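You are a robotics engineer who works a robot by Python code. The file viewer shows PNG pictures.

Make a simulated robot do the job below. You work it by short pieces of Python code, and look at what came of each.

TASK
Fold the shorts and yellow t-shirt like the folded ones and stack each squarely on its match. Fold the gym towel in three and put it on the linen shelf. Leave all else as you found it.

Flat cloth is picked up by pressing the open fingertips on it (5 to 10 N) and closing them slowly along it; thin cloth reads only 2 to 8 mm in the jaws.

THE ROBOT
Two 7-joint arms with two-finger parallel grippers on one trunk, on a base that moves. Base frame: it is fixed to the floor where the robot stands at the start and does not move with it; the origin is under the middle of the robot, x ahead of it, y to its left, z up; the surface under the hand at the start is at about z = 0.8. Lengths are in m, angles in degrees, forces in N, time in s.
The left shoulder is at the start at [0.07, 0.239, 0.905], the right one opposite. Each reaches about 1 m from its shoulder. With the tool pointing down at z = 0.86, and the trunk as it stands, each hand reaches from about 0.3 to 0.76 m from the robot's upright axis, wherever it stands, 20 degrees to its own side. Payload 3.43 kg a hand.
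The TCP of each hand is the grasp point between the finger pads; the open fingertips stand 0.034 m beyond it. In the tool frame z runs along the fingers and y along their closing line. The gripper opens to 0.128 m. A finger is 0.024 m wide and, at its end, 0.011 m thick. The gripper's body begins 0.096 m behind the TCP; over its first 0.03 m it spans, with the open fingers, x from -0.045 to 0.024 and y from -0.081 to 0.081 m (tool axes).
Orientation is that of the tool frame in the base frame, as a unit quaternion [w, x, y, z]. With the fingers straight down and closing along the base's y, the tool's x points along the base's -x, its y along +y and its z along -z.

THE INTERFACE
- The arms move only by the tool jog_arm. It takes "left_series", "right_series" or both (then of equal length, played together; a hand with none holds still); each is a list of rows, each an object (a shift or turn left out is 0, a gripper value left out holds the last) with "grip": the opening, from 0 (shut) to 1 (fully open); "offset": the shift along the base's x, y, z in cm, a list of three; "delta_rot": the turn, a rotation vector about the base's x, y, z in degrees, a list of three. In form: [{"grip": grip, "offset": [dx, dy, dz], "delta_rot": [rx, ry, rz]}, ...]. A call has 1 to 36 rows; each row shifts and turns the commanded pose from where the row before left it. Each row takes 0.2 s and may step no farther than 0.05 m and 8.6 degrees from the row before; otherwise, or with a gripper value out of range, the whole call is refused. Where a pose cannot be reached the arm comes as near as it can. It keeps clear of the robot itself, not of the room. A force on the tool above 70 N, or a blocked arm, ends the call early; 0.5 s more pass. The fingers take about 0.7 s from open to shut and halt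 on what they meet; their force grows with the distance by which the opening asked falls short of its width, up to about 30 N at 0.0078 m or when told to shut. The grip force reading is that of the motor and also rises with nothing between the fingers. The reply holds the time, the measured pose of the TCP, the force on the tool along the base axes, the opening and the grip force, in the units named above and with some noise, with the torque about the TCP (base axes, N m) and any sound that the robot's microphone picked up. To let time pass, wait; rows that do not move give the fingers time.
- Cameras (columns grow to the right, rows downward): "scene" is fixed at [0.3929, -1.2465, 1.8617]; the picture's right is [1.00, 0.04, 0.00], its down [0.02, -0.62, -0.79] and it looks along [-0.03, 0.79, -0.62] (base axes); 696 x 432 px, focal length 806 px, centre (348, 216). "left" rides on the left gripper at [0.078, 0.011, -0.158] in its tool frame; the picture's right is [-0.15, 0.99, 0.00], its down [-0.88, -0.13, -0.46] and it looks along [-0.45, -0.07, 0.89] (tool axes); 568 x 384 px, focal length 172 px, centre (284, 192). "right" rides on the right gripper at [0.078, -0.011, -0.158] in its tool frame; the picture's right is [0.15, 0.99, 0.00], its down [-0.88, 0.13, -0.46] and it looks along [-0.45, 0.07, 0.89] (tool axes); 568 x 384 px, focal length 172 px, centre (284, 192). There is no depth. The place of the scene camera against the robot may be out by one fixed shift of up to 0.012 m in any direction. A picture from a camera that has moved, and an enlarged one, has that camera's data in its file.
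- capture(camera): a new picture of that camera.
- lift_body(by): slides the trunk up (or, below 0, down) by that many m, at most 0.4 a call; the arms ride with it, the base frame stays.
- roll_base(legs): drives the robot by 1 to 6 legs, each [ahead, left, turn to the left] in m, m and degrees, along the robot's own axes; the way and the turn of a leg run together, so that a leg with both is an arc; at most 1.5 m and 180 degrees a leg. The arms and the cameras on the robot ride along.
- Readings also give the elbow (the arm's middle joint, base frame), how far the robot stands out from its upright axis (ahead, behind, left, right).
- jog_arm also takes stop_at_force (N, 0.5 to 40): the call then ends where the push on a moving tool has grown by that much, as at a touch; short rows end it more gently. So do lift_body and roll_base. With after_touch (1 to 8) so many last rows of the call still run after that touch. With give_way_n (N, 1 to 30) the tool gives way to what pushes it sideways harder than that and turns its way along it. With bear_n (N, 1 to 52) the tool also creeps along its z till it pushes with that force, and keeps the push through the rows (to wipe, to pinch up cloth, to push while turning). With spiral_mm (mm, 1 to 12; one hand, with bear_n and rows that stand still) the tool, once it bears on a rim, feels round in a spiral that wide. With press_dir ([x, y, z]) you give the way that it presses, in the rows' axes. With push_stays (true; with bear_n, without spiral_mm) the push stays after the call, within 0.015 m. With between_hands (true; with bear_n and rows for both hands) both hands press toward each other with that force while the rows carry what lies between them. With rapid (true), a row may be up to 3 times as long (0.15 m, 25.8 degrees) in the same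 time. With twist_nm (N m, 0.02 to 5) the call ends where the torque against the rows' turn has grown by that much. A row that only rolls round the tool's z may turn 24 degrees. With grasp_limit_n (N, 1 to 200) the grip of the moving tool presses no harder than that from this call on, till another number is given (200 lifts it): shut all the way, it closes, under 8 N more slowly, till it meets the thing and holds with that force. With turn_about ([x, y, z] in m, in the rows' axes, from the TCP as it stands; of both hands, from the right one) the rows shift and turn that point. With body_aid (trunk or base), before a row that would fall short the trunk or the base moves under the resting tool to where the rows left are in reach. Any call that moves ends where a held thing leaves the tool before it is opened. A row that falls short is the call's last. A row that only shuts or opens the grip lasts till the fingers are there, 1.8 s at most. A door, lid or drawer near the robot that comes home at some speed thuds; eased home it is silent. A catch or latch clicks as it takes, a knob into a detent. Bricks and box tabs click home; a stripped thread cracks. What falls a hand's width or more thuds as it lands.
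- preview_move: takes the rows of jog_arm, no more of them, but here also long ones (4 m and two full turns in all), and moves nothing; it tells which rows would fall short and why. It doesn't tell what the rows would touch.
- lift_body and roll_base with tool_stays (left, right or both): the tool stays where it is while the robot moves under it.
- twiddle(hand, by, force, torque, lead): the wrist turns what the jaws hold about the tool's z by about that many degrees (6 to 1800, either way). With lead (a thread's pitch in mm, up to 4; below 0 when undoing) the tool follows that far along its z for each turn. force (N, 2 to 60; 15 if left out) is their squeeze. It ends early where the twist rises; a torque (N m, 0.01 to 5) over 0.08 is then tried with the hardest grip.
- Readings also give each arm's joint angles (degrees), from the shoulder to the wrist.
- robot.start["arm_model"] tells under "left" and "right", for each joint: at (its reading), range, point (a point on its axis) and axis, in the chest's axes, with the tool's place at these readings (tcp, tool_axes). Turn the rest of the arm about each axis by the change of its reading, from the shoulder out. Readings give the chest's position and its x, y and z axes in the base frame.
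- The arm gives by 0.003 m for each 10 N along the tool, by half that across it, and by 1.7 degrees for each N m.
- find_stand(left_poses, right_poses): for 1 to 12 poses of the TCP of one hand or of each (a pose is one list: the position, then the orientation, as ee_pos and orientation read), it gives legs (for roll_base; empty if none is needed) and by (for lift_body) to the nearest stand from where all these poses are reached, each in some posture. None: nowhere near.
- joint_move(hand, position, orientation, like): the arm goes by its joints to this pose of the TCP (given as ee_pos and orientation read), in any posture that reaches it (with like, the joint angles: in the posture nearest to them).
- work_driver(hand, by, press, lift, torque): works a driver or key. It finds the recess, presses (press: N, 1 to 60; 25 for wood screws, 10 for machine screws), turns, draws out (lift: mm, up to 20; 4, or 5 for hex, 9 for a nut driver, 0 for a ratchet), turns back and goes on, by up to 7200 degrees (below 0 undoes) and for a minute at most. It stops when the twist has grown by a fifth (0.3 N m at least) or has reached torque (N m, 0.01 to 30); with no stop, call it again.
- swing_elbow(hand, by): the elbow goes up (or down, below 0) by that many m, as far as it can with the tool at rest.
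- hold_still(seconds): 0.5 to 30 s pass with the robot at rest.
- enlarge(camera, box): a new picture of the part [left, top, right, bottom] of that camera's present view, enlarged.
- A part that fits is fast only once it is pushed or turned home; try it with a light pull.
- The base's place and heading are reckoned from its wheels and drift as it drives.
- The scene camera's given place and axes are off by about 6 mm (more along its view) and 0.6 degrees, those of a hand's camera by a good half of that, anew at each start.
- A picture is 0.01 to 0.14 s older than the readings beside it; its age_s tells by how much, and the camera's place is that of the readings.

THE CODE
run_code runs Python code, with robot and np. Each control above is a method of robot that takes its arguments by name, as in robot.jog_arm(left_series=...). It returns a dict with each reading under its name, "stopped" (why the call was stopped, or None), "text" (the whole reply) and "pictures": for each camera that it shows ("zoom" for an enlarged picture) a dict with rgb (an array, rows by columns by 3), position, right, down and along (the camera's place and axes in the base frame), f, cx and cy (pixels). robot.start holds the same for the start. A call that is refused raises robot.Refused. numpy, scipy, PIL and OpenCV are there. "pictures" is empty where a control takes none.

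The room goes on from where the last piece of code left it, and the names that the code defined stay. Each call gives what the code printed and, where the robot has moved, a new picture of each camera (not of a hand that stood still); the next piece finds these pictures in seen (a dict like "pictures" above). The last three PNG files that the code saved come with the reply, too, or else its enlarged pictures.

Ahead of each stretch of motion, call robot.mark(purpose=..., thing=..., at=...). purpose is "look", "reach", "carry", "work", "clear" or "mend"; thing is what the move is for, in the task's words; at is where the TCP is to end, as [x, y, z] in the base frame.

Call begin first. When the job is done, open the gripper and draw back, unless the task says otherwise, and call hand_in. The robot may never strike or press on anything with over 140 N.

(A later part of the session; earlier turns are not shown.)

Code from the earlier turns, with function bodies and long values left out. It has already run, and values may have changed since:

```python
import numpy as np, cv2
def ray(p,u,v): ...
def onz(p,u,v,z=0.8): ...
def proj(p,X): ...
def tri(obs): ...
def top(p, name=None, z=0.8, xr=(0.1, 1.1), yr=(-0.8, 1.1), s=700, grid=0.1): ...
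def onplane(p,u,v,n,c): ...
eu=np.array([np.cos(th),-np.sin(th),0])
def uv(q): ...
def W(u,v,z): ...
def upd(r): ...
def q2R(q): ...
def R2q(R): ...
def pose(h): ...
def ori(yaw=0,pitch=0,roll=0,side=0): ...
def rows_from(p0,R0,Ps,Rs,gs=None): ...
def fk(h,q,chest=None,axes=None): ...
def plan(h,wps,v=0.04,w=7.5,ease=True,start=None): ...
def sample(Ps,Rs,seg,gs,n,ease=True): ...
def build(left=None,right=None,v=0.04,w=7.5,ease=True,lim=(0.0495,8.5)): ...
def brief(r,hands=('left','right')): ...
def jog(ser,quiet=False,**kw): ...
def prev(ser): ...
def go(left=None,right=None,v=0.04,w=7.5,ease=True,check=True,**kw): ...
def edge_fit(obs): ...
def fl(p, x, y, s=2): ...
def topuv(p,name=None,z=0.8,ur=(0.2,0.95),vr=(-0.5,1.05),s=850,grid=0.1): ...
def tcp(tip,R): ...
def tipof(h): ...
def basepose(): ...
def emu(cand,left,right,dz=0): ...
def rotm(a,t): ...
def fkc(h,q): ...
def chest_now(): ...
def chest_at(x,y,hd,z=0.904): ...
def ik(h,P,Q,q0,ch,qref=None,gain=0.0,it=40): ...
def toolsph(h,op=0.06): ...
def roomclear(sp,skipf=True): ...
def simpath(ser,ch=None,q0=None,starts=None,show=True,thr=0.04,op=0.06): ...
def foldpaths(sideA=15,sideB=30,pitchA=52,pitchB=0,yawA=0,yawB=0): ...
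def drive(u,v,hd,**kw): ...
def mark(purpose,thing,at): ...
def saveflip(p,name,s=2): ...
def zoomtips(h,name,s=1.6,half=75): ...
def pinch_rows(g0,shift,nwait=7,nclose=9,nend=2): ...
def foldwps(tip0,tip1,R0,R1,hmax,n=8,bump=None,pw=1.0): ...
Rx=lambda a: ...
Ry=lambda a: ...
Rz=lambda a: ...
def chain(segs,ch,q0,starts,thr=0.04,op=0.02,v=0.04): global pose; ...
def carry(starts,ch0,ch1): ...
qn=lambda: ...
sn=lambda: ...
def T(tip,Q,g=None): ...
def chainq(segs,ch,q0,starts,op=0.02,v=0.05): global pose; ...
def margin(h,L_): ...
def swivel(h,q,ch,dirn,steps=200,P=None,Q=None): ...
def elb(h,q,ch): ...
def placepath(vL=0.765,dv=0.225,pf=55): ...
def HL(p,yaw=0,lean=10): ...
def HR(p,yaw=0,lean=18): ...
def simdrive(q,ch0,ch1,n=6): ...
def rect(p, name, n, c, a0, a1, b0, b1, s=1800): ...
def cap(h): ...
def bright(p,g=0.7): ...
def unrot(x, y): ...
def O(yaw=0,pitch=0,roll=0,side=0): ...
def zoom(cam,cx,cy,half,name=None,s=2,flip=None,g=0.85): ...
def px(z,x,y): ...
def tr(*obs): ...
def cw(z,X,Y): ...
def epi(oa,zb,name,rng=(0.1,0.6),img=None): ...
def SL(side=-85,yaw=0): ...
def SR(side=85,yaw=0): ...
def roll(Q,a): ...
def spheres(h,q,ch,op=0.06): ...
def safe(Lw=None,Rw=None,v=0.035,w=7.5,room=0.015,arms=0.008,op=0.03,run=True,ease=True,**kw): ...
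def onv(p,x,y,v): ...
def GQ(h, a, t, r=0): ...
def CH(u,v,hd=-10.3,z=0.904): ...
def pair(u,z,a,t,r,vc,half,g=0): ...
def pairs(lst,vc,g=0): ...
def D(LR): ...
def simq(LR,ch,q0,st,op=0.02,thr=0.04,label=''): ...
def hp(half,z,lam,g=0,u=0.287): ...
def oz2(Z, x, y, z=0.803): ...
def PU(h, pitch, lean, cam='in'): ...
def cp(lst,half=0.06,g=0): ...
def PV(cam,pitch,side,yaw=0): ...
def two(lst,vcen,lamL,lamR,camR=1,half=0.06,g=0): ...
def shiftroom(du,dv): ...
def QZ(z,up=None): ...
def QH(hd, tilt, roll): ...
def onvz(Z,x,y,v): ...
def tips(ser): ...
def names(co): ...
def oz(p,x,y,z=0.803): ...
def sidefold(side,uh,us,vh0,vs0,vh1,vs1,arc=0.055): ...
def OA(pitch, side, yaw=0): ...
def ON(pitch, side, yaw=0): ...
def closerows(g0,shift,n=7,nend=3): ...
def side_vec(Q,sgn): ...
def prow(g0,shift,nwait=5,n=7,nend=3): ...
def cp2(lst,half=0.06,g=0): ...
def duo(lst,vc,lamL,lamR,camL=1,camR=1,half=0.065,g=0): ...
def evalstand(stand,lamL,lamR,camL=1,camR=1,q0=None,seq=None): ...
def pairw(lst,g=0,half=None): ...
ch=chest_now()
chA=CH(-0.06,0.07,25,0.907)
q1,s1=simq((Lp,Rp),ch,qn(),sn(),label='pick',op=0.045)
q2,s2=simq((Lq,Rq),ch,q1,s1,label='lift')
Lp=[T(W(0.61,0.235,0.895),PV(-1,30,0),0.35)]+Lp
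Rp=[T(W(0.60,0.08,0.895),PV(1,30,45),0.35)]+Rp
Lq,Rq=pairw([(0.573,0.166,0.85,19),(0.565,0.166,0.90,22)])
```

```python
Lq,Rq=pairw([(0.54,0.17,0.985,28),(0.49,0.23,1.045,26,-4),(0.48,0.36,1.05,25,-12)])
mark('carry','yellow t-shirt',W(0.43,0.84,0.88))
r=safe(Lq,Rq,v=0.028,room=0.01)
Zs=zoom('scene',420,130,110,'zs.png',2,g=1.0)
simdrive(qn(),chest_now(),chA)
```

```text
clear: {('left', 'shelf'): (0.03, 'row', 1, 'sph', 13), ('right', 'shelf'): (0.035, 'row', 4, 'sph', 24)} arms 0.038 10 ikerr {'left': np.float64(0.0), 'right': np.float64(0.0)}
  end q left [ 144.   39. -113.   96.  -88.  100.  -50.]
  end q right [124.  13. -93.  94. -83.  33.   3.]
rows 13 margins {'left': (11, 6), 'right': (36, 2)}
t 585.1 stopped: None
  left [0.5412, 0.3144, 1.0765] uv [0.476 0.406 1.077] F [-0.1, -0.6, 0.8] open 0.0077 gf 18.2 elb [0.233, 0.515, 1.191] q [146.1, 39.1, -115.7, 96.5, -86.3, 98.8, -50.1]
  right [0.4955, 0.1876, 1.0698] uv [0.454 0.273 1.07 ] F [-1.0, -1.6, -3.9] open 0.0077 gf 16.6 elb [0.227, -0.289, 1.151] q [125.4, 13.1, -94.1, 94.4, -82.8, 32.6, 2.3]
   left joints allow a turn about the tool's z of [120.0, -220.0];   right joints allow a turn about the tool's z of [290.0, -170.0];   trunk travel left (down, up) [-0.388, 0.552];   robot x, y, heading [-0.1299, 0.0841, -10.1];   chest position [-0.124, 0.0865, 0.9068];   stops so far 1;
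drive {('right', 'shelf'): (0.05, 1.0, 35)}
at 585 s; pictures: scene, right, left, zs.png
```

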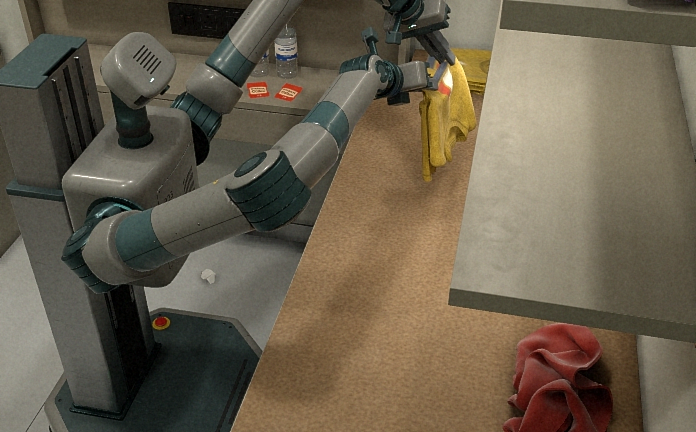

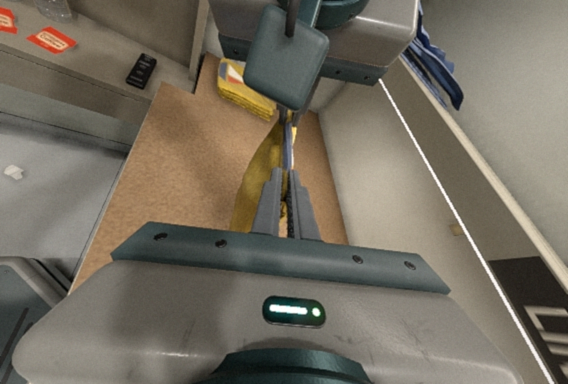

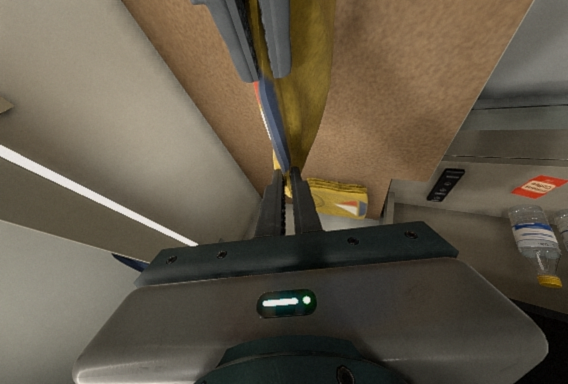

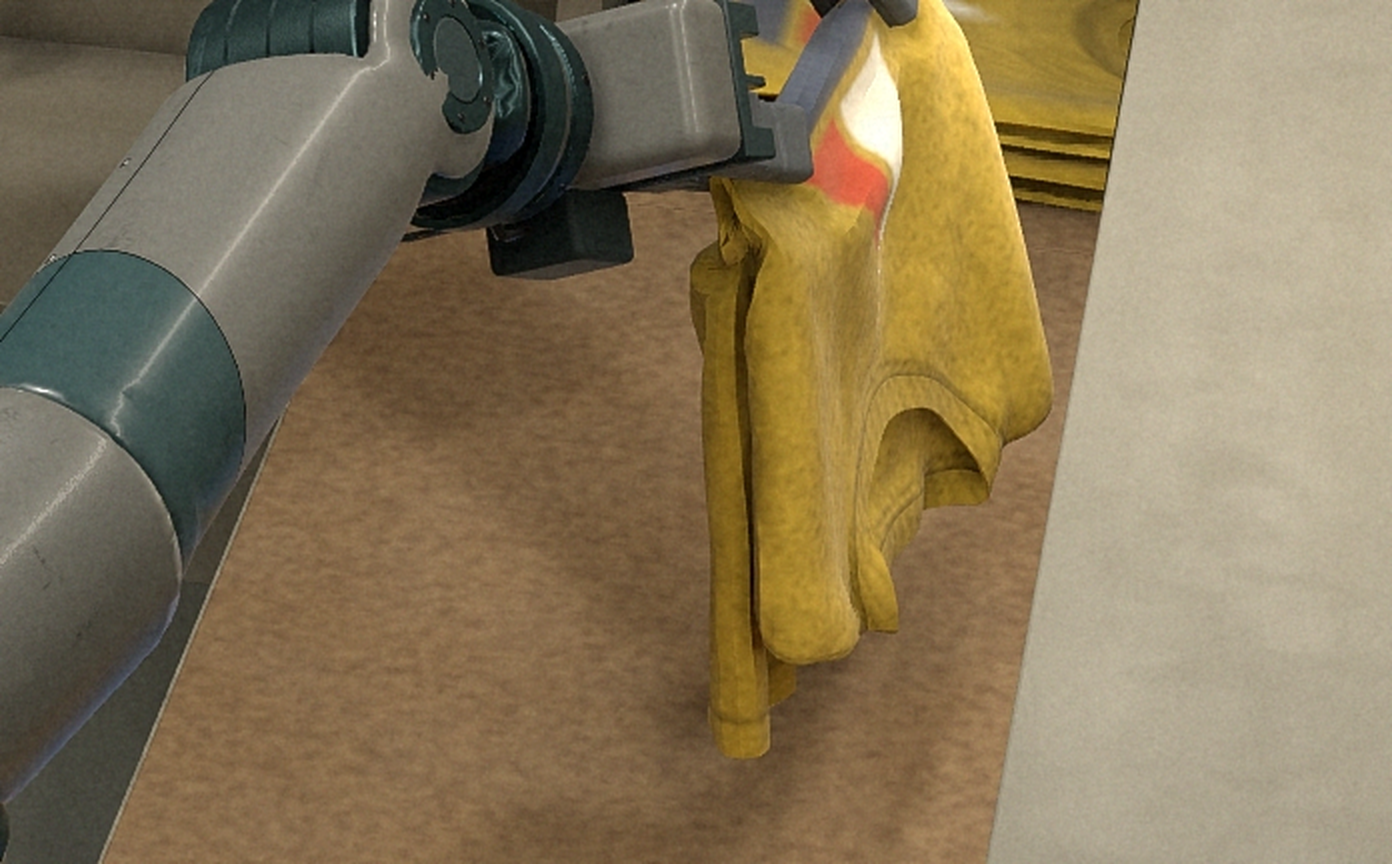

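```python
print('hem corner',np.round(onvz(Zs,740,755,0.275),3),'shoulder',np.round(onvz(Zs,810,660,0.275),3))
drive(-0.06,0.07,25)
r=upd(robot.lift_body(by=0.11,tool_stays='both'));brief(r)
Zs=zoom('scene',400,70,110,'zs.png',2,g=1.0)
```

```text
hem corner [0.466 0.275 0.839] shoulder [0.487 0.275 0.881]
t 587.6 stopped: None
  left [0.3703, 0.6524, 1.0763] uv [0.248 0.708 1.076] F [0.2, -1.0, 1.4] open 0.0074 gf 17.7 elb [0.002, 0.64, 1.19] q [146.1, 39.3, -115.6, 96.6, -86.4, 98.6, -50.6]
  right [0.406, 0.5216, 1.0698] uv [0.306 0.586 1.07 ] F [0.0, -2.0, -4.1] open 0.0074 gf 15.7 elb [0.46, -0.023, 1.152] q [125.5, 13.2, -94.3, 94.5, -83.0, 32.5, 2.7]
   trunk travel left (down, up) [-0.387, 0.553];   robot x, y, heading [-0.0445, 0.0829, 24.8];   chest position [-0.0436, 0.0836, 0.9068];   stops so far 1;
base uv [-0.059  0.074  0.   ]
t 589.9 stopped: None
  left [0.3703, 0.6523, 1.0754] uv [0.248 0.708 1.075] F [0.2, -0.9, 1.1] open 0.0074 gf 17.2 elb [0.007, 0.67, 1.261] q [140.4, 43.5, -119.2, 109.9, -92.6, 92.6, -39.1]
  right [0.4062, 0.5214, 1.069] uv [0.306 0.586 1.069] F [-0.5, -1.7, -3.6] open 0.0074 gf 16.2 elb [0.485, -0.016, 1.218] q [119.3, 13.7, -100.7, 104.0, -108.7, 26.7, 23.8]
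   trunk travel left (down, up) [-0.497, 0.443];   robot x, y, heading [-0.0445, 0.0829, 24.8];   chest position [-0.0431, 0.0838, 1.016];   stops so far 1;
at 590 s; pictures: scene, right, left, zs.png
```

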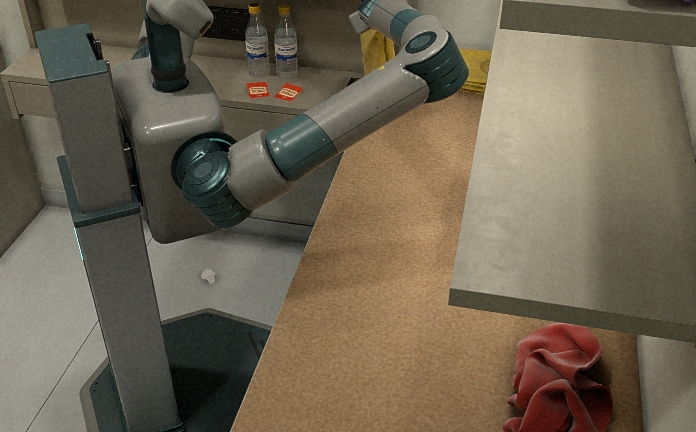

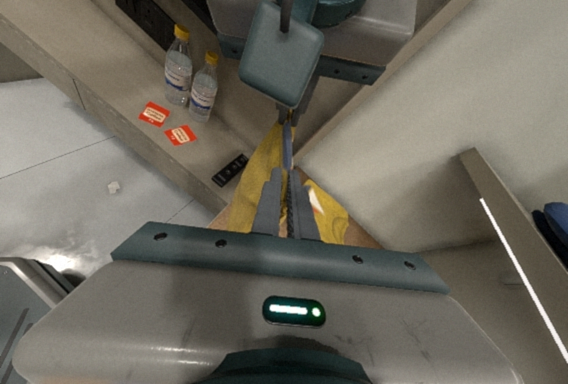

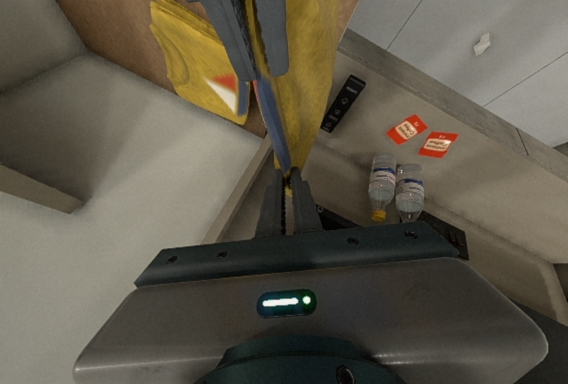

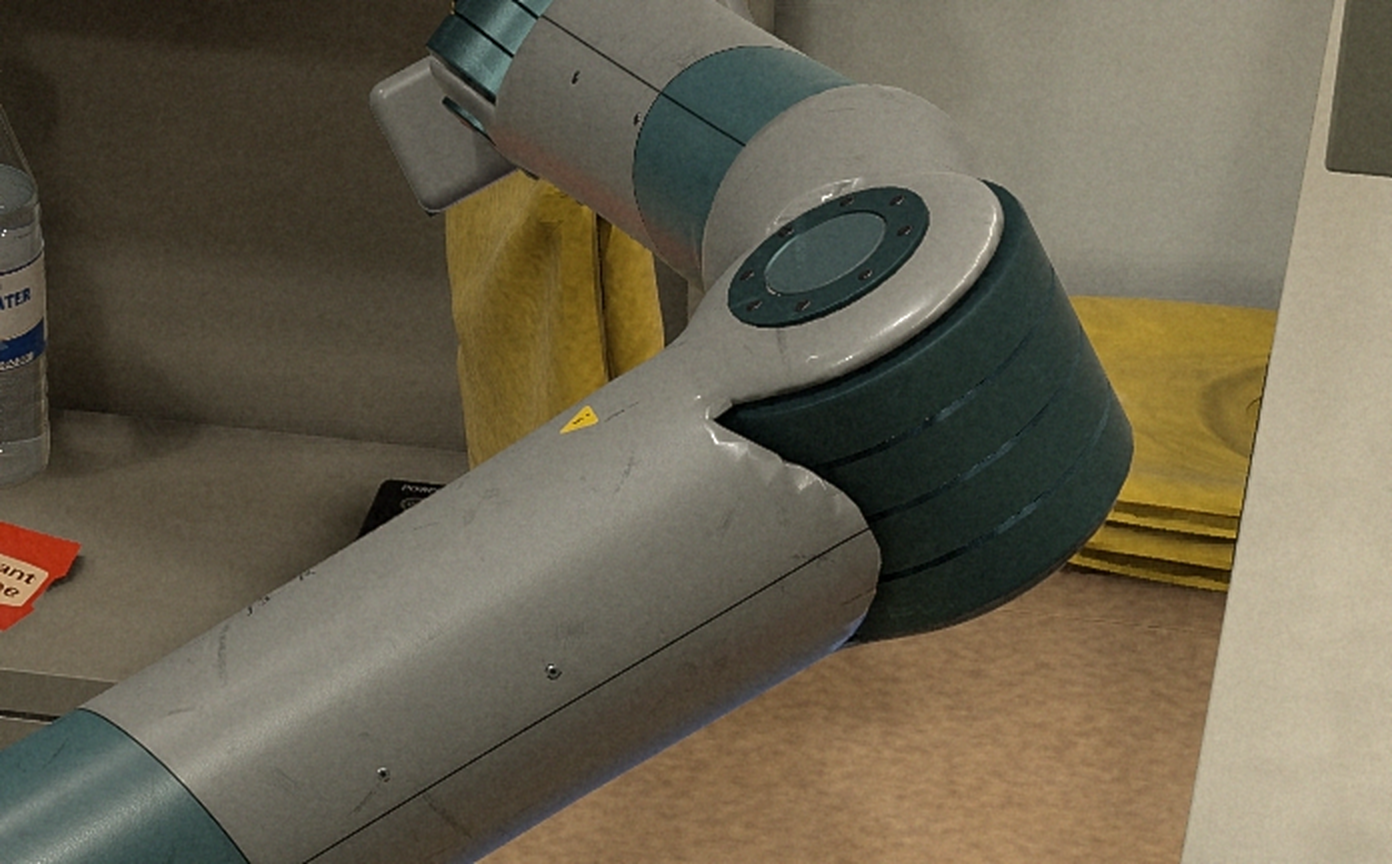

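```python
pl=cap('left');pr=cap('right')
Zl=zoom('left',205,70,100,'zl.png',2,g=0.8,flip=True)
topuv(Zl,'tl.png',0.835,(0.25,0.7),(0.6,1.05),1900,0.05)
Zr=zoom('right',325,205,60,None,2,g=0.8,flip=False)
topuv(Zr,'tr.png',0.835,(0.25,0.7),(0.6,1.05),1900,0.05)
```

```text
at 594 s; pictures: zl.png, tl.png, tr.png
```

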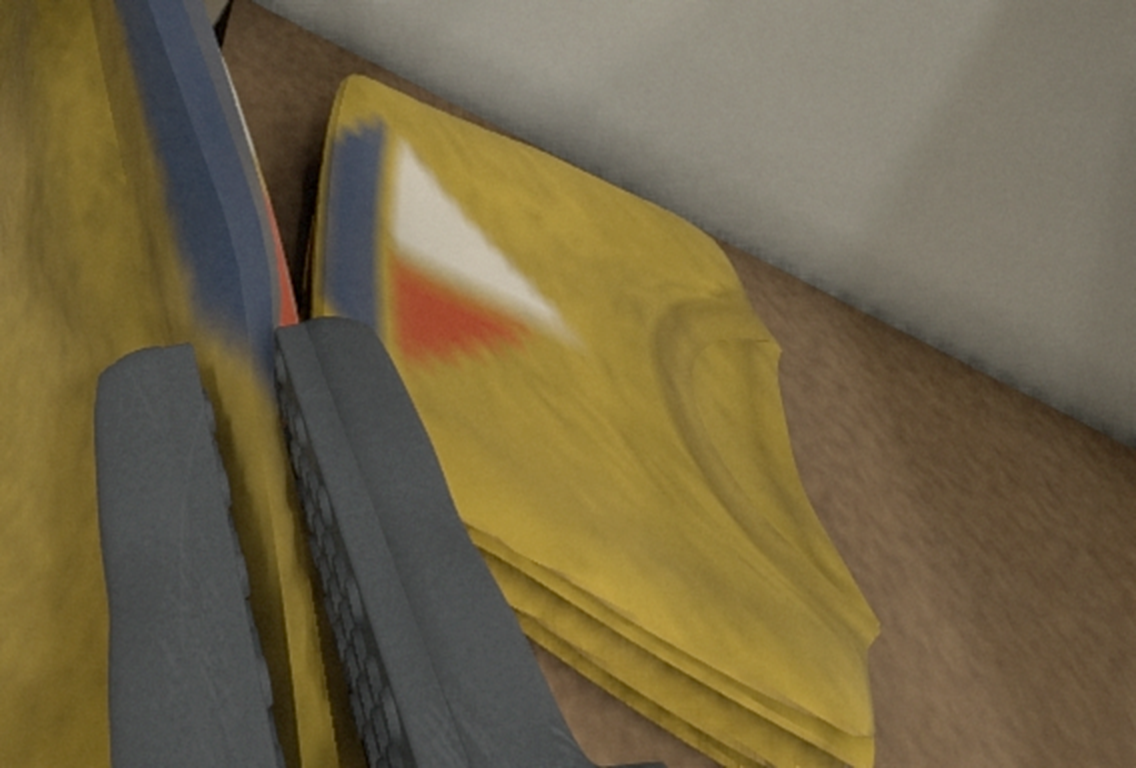

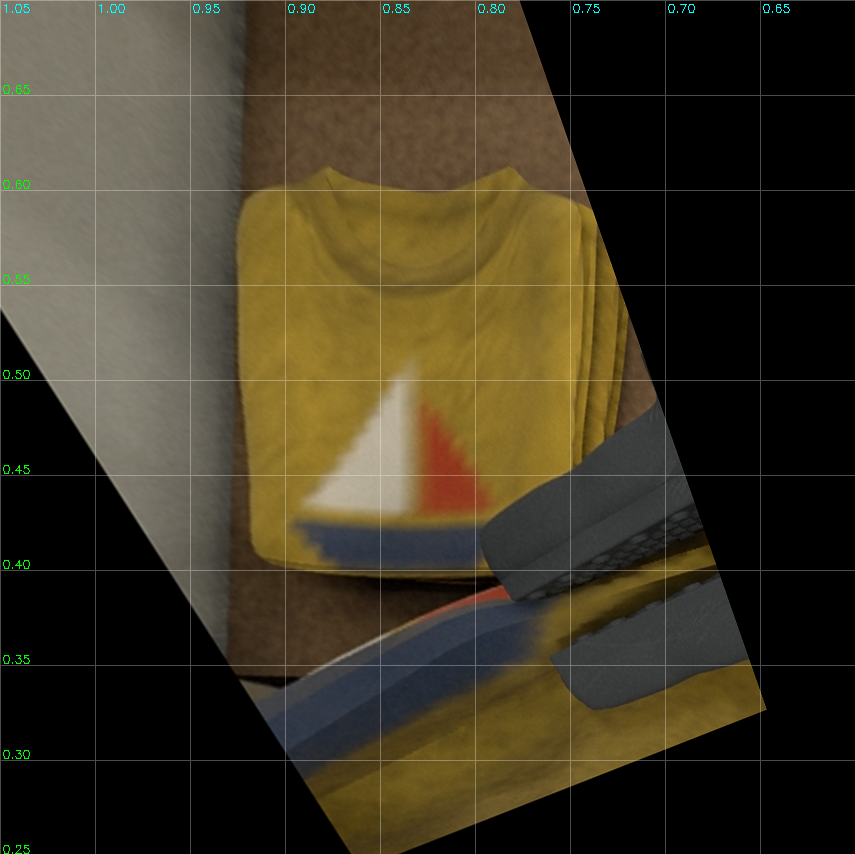

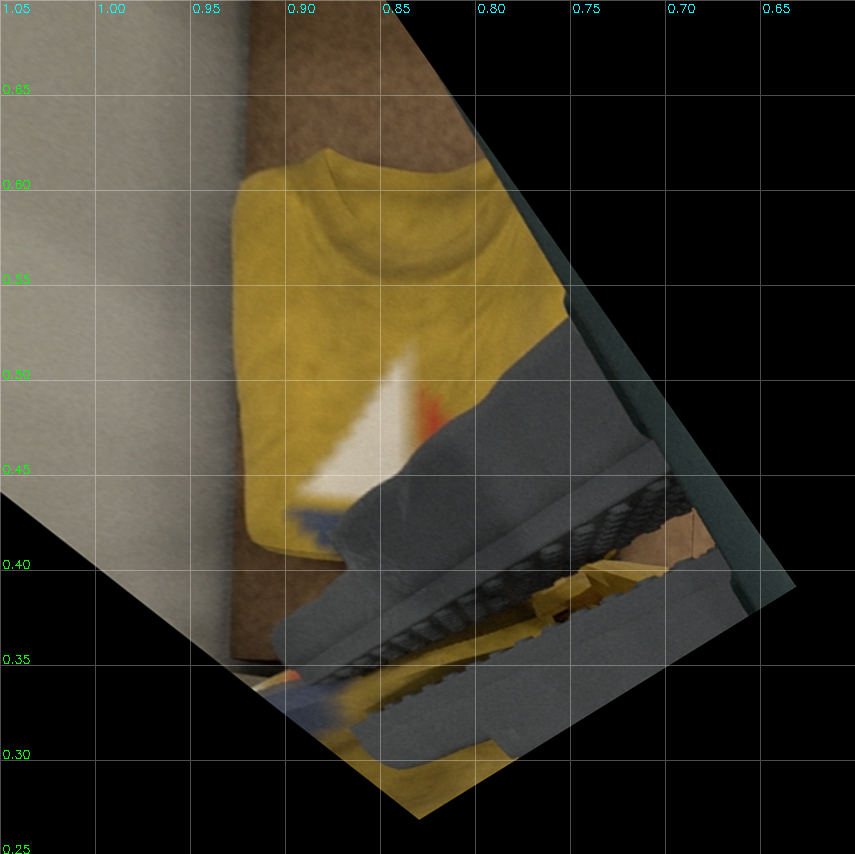

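```python
Zl2=zoom('left',240,185,75,'zl.png',2,g=0.6,flip=True)
Zr2=zoom('right',345,125,85,'zr.png',2,g=0.6,flip=False)
print(uv(pl['position']),uv(pr['position']))
print('wall foot',oz2(Zl,1130,445,0.80),oz2(Zl,250,3,0.80))
```

```text
[0.257 0.554 1.161] [0.277 0.467 1.198]
wall foot [0.856 0.958 0.8  ] [0.363 0.969 0.8  ]
at 594 s; pictures: zl.png, zr.png
```

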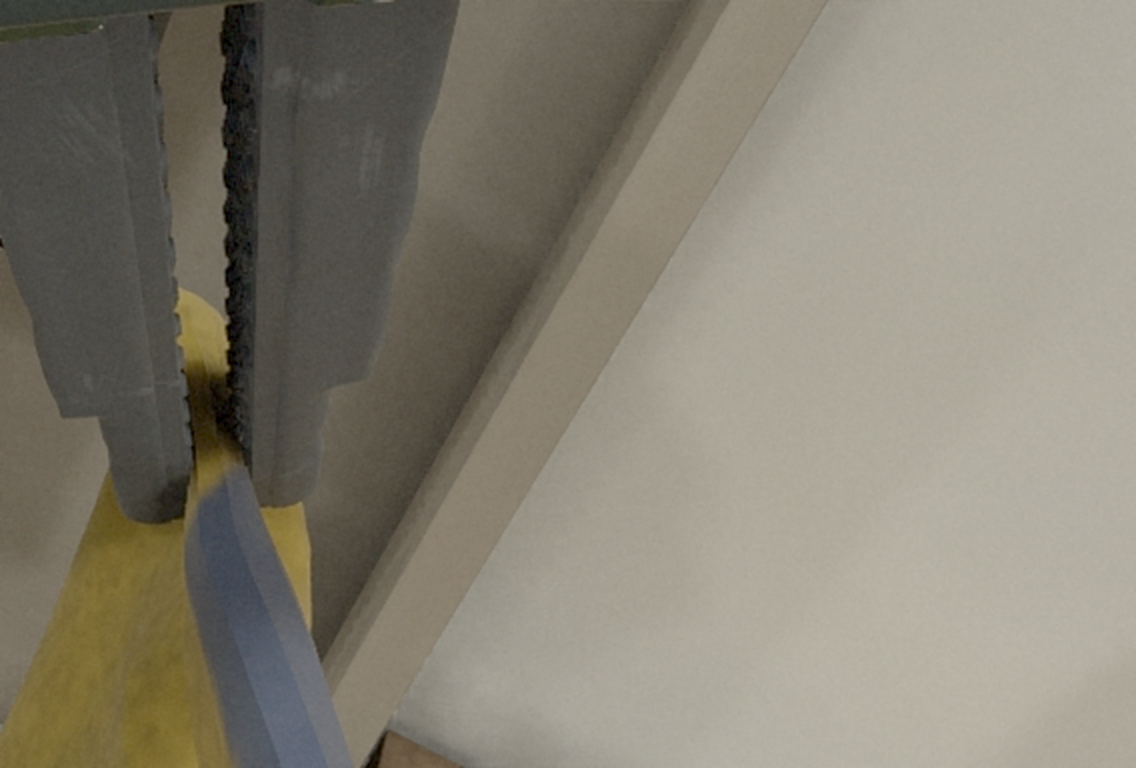

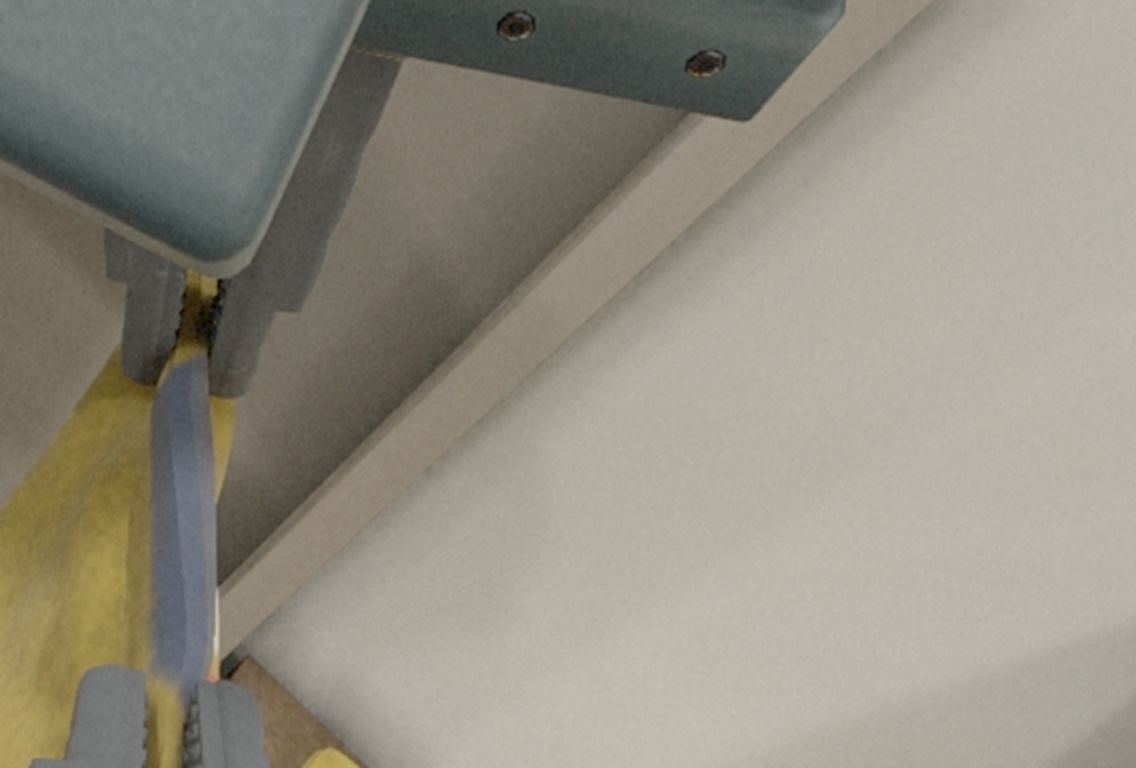

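```python
shiftroom(0.008,-0.012)
Lr,Rr=pairw([(0.38,0.74,1.07,30,12),(0.48,0.825,1.075,46,1),(0.575,0.838,1.058,64,-1.5)])
Ls,Rs=pairw([(0.57,0.838,1.02,60,-1.5),(0.51,0.84,0.965,42,-1.5),(0.455,0.842,0.90,26,-1.5),(0.425,0.843,0.865,15,-1.5)])
q4,s4=simq((Lr,Rr),chest_now(),qn(),sn(),label='over')
q5,s5=simq((Ls,Rs),chest_now(),q4,s4,label='lay')
print(prev(build(Lr+Ls,Rr+Rs,v=0.04)))
```

```text
over | l n10 e0.000 mg(25, 6) j8 q[110, 32, -108, 60, -111, 32, -61] el[-0.09, 0.68, 1.14] | r n10 e0.000 mg(16, 2) j8 q[111, -7, -116, 55, -136, 28, 18] el[0.37, 0.28, 1.16] arms0.04 {'l:tv': (0.035, 8, 43), 'l:board': (0.033, 6, 23), 'r:shelf': (0.017, 9, 23)}
lay | l n8 e0.000 mg(27, 3) j6 q[110, 32, -120, 64, -96, 64, -88] el[-0.08, 0.68, 1.13] | r n8 e0.000 mg(17, 2) j4 q[96, -5, -103, 66, -127, 30, 40] el[0.39, 0.29, 1.05] arms0.04 {'l:tv': (0.029, 4, 43), 'l:board': (0.012, 5, 23), 'r:shelf': (0.029, 0, 23)}
every row is in reach
at 594 s; pictures: scene
```

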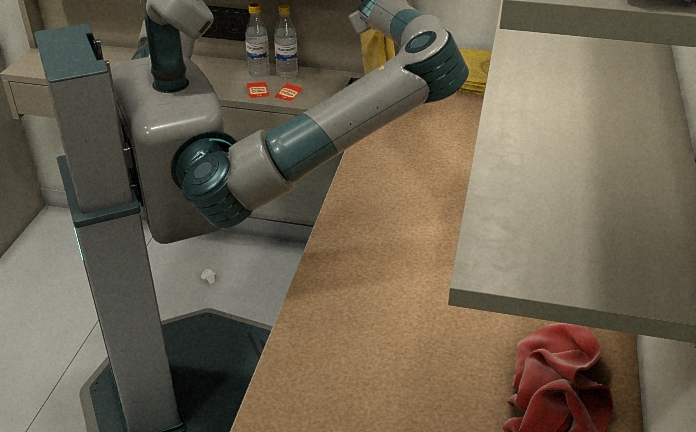

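```python
r=safe(Lr,Rr,v=0.025,w=6,room=0.012)
Zl=zoom('left',284,130,190,'zl.png',2,g=0.8,flip=True)
Zr=zoom('right',284,150,150,'zr.png',2,g=0.8,flip=False)
Zs=zoom('scene',450,60,70,'zs.png',2,g=0.9)
```

```text
clear: {('left', 'tv'): (0.034, 'row', 13, 'sph', 43), ('left', 'board'): (0.033, 'row', 11, 'sph', 23), ('right', 'shelf'): (0.017, 'row', 15, 'sph', 23)} arms 0.039 15 ikerr {'left': np.float64(0.0), 'right': np.float64(0.0)}
  end q left [ 110.   32. -109.   60. -111.   32.  -61.]
  end q right [ 111.   -7. -116.   55. -136.   28.   18.]
rows 16 margins {'left': (24, 6), 'right': (16, 2)}
t 597.5 stopped: None
  left [0.6992, 0.7697, 1.0716] uv [0.55  0.882 1.072] F [-0.2, 0.2, 1.3] open 0.0074 gf 17.3 elb [0.154, 0.6661, 1.137] q [110.1, 33.4, -106.8, 61.6, -112.9, 33.4, -59.8]
  right [0.6825, 0.6366, 1.0706] uv [0.558 0.748 1.071] F [1.8, -1.5, -4.0] open 0.0074 gf 15.1 elb [0.447, 0.128, 1.16] q [111.5, -6.4, -114.7, 56.2, -137.1, 28.6, 18.4]
   left joints allow a turn about the tool's z of [120.0, -280.0];   right joints allow a turn about the tool's z of [210.0, -230.0];   trunk travel left (down, up) [-0.497, 0.443];   robot x, y, heading [-0.0445, 0.0829, 24.8];   chest position [-0.042, 0.0848, 1.017];   stops so far 1;
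at 599 s; pictures: scene, right, left, zl.png, zr.png, zs.png
```

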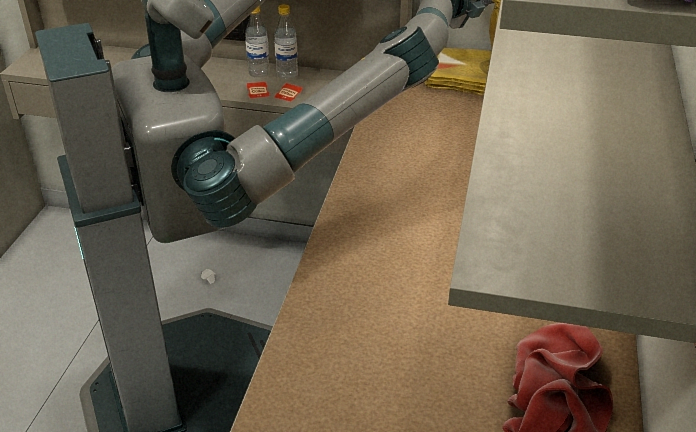

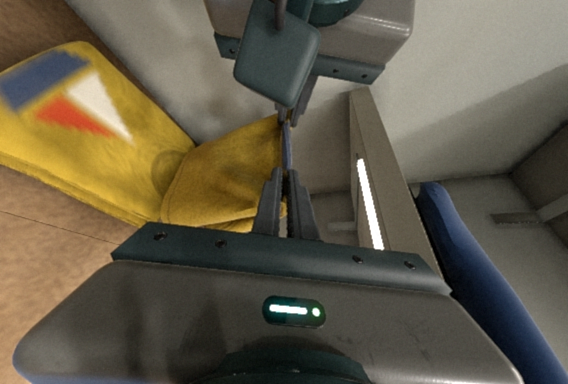

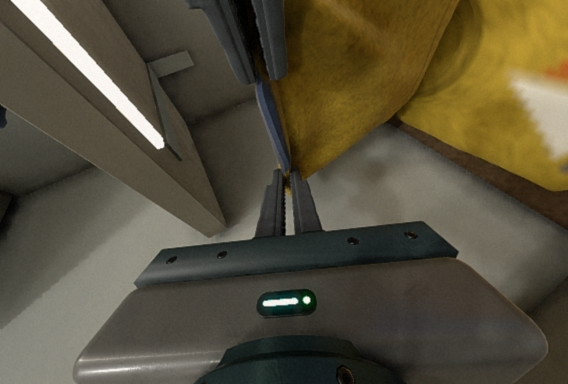

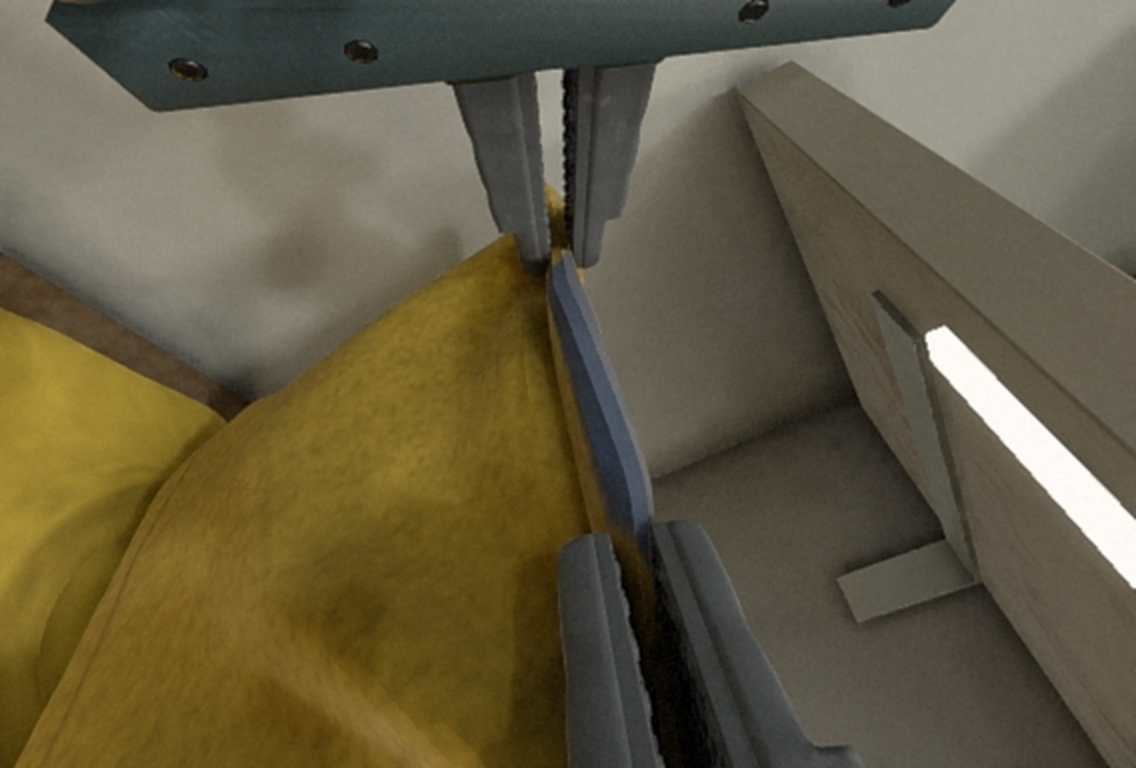

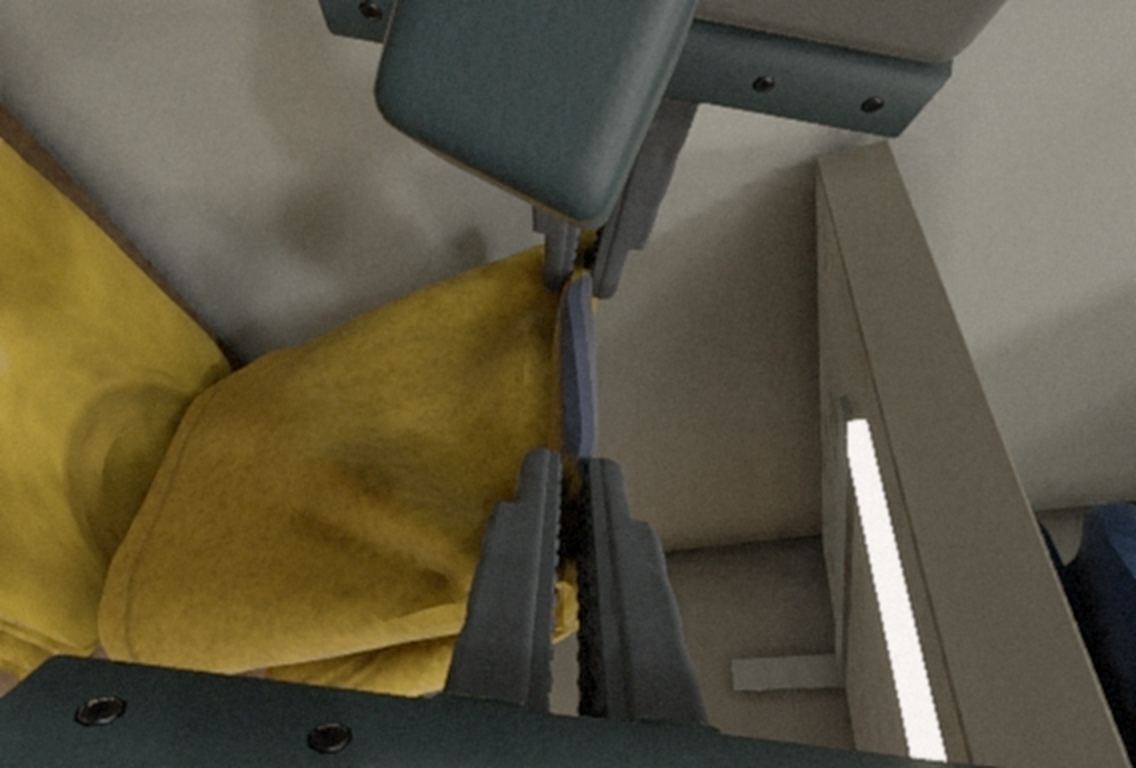

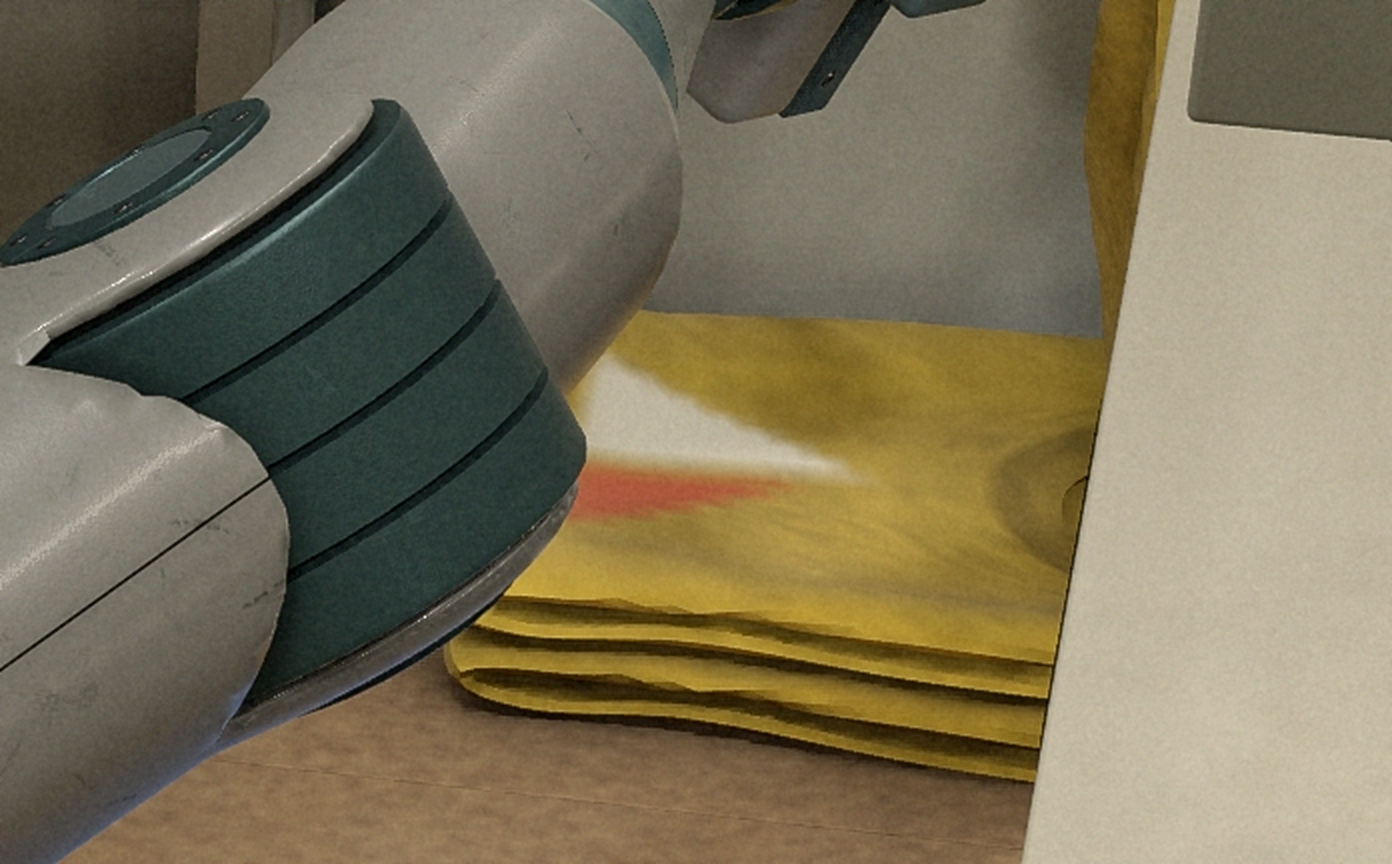

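```python
for z in (0.84,0.85,0.86):
    print(z,[oz2(Zr,x,y,z).tolist() for x,y in [(228,376),(195,403),(165,470),(110,570),(100,630)]],[oz2(Zl,x,y,z).tolist() for x,y in [(240,412),(190,455),(155,497),(90,620),(15,765)]])
print(tr((Zr,195,403),(Zl,157,495)))
Zl2=zoom('left',420,95,75,'zl.png',2,g=0.75,flip=True)
Zr2=zoom('right',185,190,62,'zr.png',2,g=0.75,flip=False)
```

```text
0.84 [[0.601, 0.916, 0.84], [0.591, 0.886, 0.84], [0.593, 0.842, 0.84], [0.591, 0.783, 0.84], [0.599, 0.757, 0.84]] [[0.599, 0.933, 0.84], [0.584, 0.902, 0.84], [0.578, 0.88, 0.84], [0.577, 0.835, 0.84], [0.577, 0.797, 0.84]]
0.85 [[0.595, 0.907, 0.85], [0.585, 0.877, 0.85], [0.587, 0.835, 0.85], [0.585, 0.778, 0.85], [0.592, 0.754, 0.85]] [[0.593, 0.926, 0.85], [0.579, 0.896, 0.85], [0.573, 0.874, 0.85], [0.572, 0.831, 0.85], [0.572, 0.795, 0.85]]
0.86 [[0.588, 0.897, 0.86], [0.579, 0.869, 0.86], [0.581, 0.828, 0.86], [0.579, 0.774, 0.86], [0.586, 0.75, 0.86]] [[0.588, 0.918, 0.86], [0.574, 0.889, 0.86], [0.568, 0.869, 0.86], [0.568, 0.827, 0.86], [0.567, 0.793, 0.86]]
(array([0.57 , 0.865, 0.867]), array([0.005, 0.005]))
at 600 s; pictures: zl.png, zr.png
```

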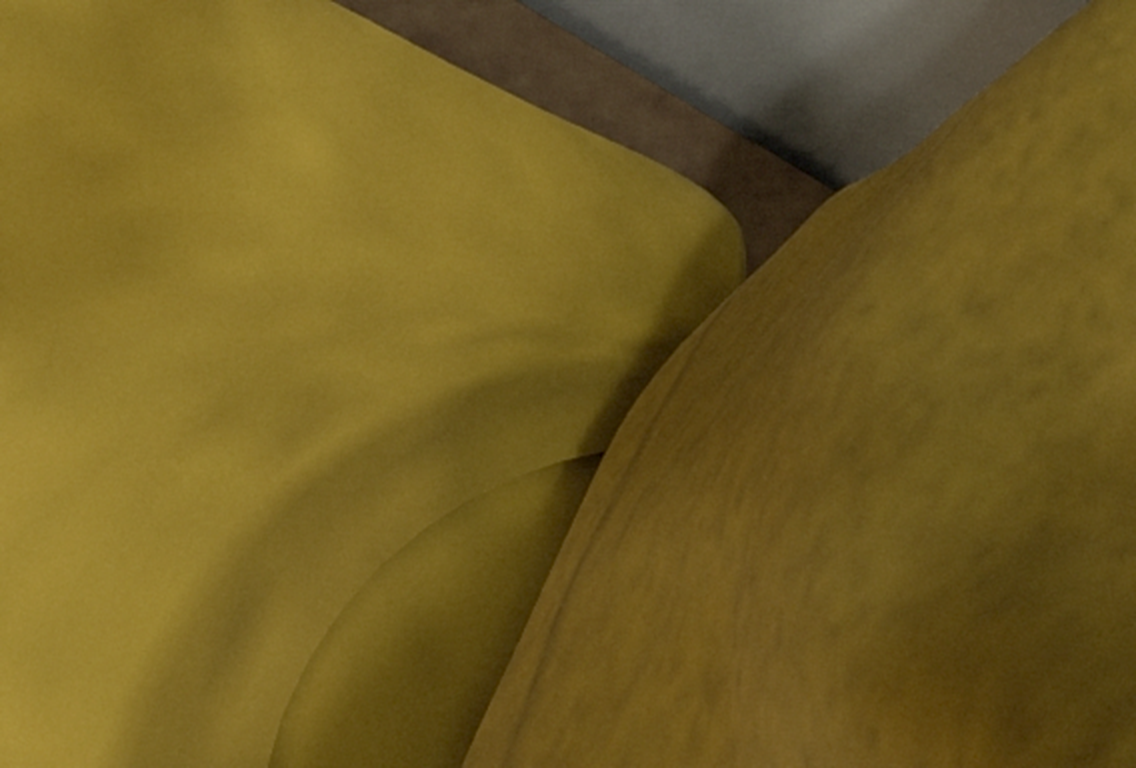

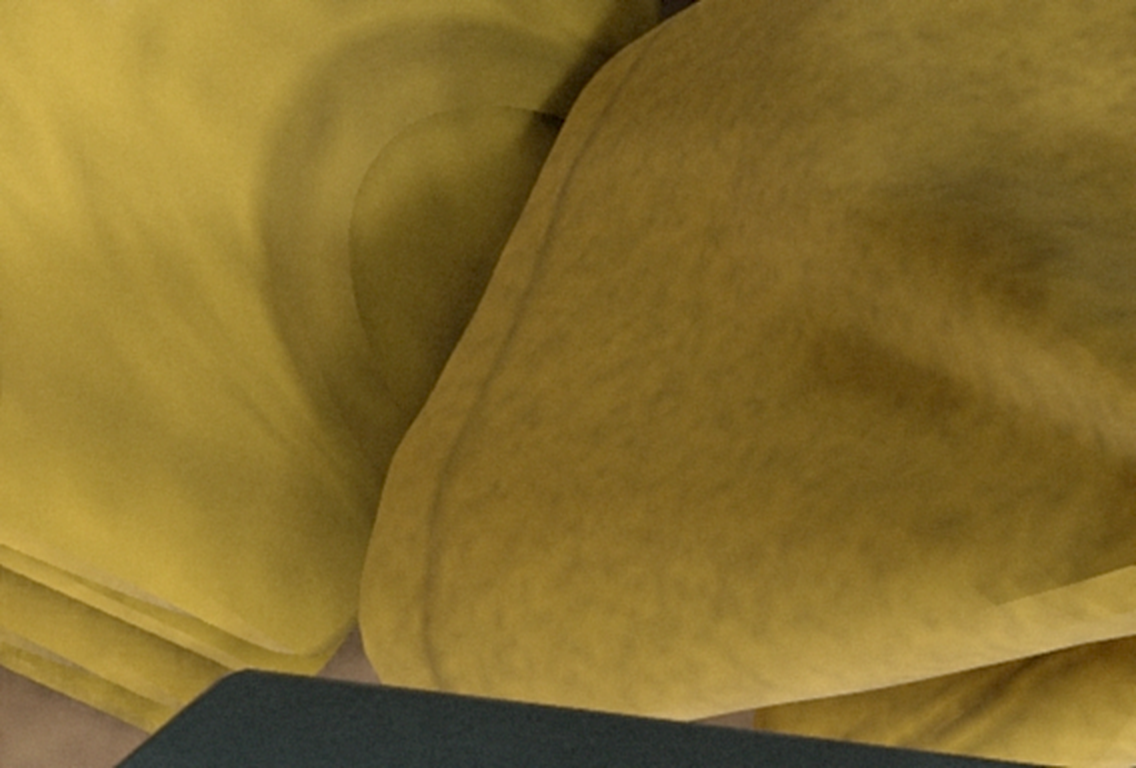

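```python
Ls,Rs=pairw([(0.598,0.836,1.043,68,-1.5),(0.597,0.836,1.027,66,-1.5),(0.555,0.837,1.0,54,-1.5),(0.505,0.839,0.96,41,-1.5),(0.465,0.841,0.915,30,-1.5)])
r=safe(Ls,Rs,v=0.016,w=5,room=0.009)
if r:
    Zl=zoom('left',284,110,160,'zl.png',2,g=0.8,flip=True)
    Zr=zoom('right',284,170,130,'zr.png',2,g=0.8,flip=False)
    Zs=zoom('scene',450,60,70,'zs.png',2,g=0.9)
```

```text
clear: {('left', 'tv'): (0.027, 'row', 12, 'sph', 43), ('left', 'board'): (0.013, 'row', 13, 'sph', 23), ('right', 'shelf'): (0.008, 'row', 1, 'sph', 23)} arms 0.039 0 ikerr {'left': np.float64(0.0), 'right': np.float64(0.0)}
  end q left [ 111.   35. -116.   67. -100.   55.  -80.]
  end q right [ 101.   -5. -106.   66. -132.   33.   35.]
rows 14 margins {'left': (31, 3), 'right': (17, 2)}
NOT MOVED every row is in reach 0.039180642216083486 0.008 5.658548842883126e-07
at 600 s; pictures: scene
```

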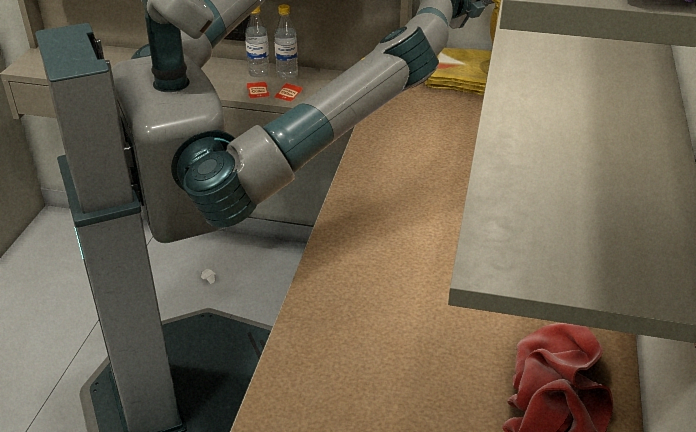

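```python
Ls,Rs=pairw([(0.596,0.836,1.041,73,-1.5),(0.596,0.836,1.026,68,-1.5),(0.555,0.837,1.0,54,-1.5),(0.505,0.839,0.96,41,-1.5),(0.465,0.841,0.915,30,-1.5)])
r=safe(Ls,Rs,v=0.016,w=5,room=0.009)
if r:
    Zl=zoom('left',284,110,160,'zl.png',2,g=0.8,flip=True)
    Zr=zoom('right',284,170,130,'zr.png',2,g=0.8,flip=False)
    Zs=zoom('scene',450,60,70,'zs.png',2,g=0.9)
```

```text
clear: {('left', 'tv'): (0.028, 'row', 11, 'sph', 43), ('left', 'board'): (0.013, 'row', 13, 'sph', 23), ('right', 'shelf'): (0.014, 'row', 0, 'sph', 23)} arms 0.039 1 ikerr {'left': np.float64(0.0), 'right': np.float64(0.0)}
  end q left [ 112.   35. -118.   67.  -99.   54.  -80.]
  end q right [ 101.   -5. -106.   66. -132.   33.   35.]
rows 14 margins {'left': (29, 3), 'right': (15, 5)}
t 603.2 stopped: None
  left [0.6024, 0.7903, 0.9407] uv [0.451 0.885 0.941] F [0.4, -0.3, 1.5] open 0.007 gf 16.1 elb [0.136, 0.675, 1.145] q [112.8, 35.4, -118.3, 68.1, -99.1, 53.9, -79.1]
  right [0.5809, 0.6572, 0.935] uv [0.454 0.75  0.935] F [1.6, -1.1, -2.7] open 0.007 gf 14.6 elb [0.465, 0.132, 1.095] q [101.8, -5.6, -106.3, 66.5, -131.6, 32.9, 36.0]
   left joints allow a turn about the tool's z of [90.0, -260.0];   right joints allow a turn about the tool's z of [190.0, -270.0];   trunk travel left (down, up) [-0.497, 0.443];   robot x, y, heading [-0.0444, 0.0829, 24.8];   chest position [-0.0422, 0.0848, 1.0173];   stops so far 1;
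at 603 s; pictures: scene, right, left, zl.png, zr.png, zs.png
```

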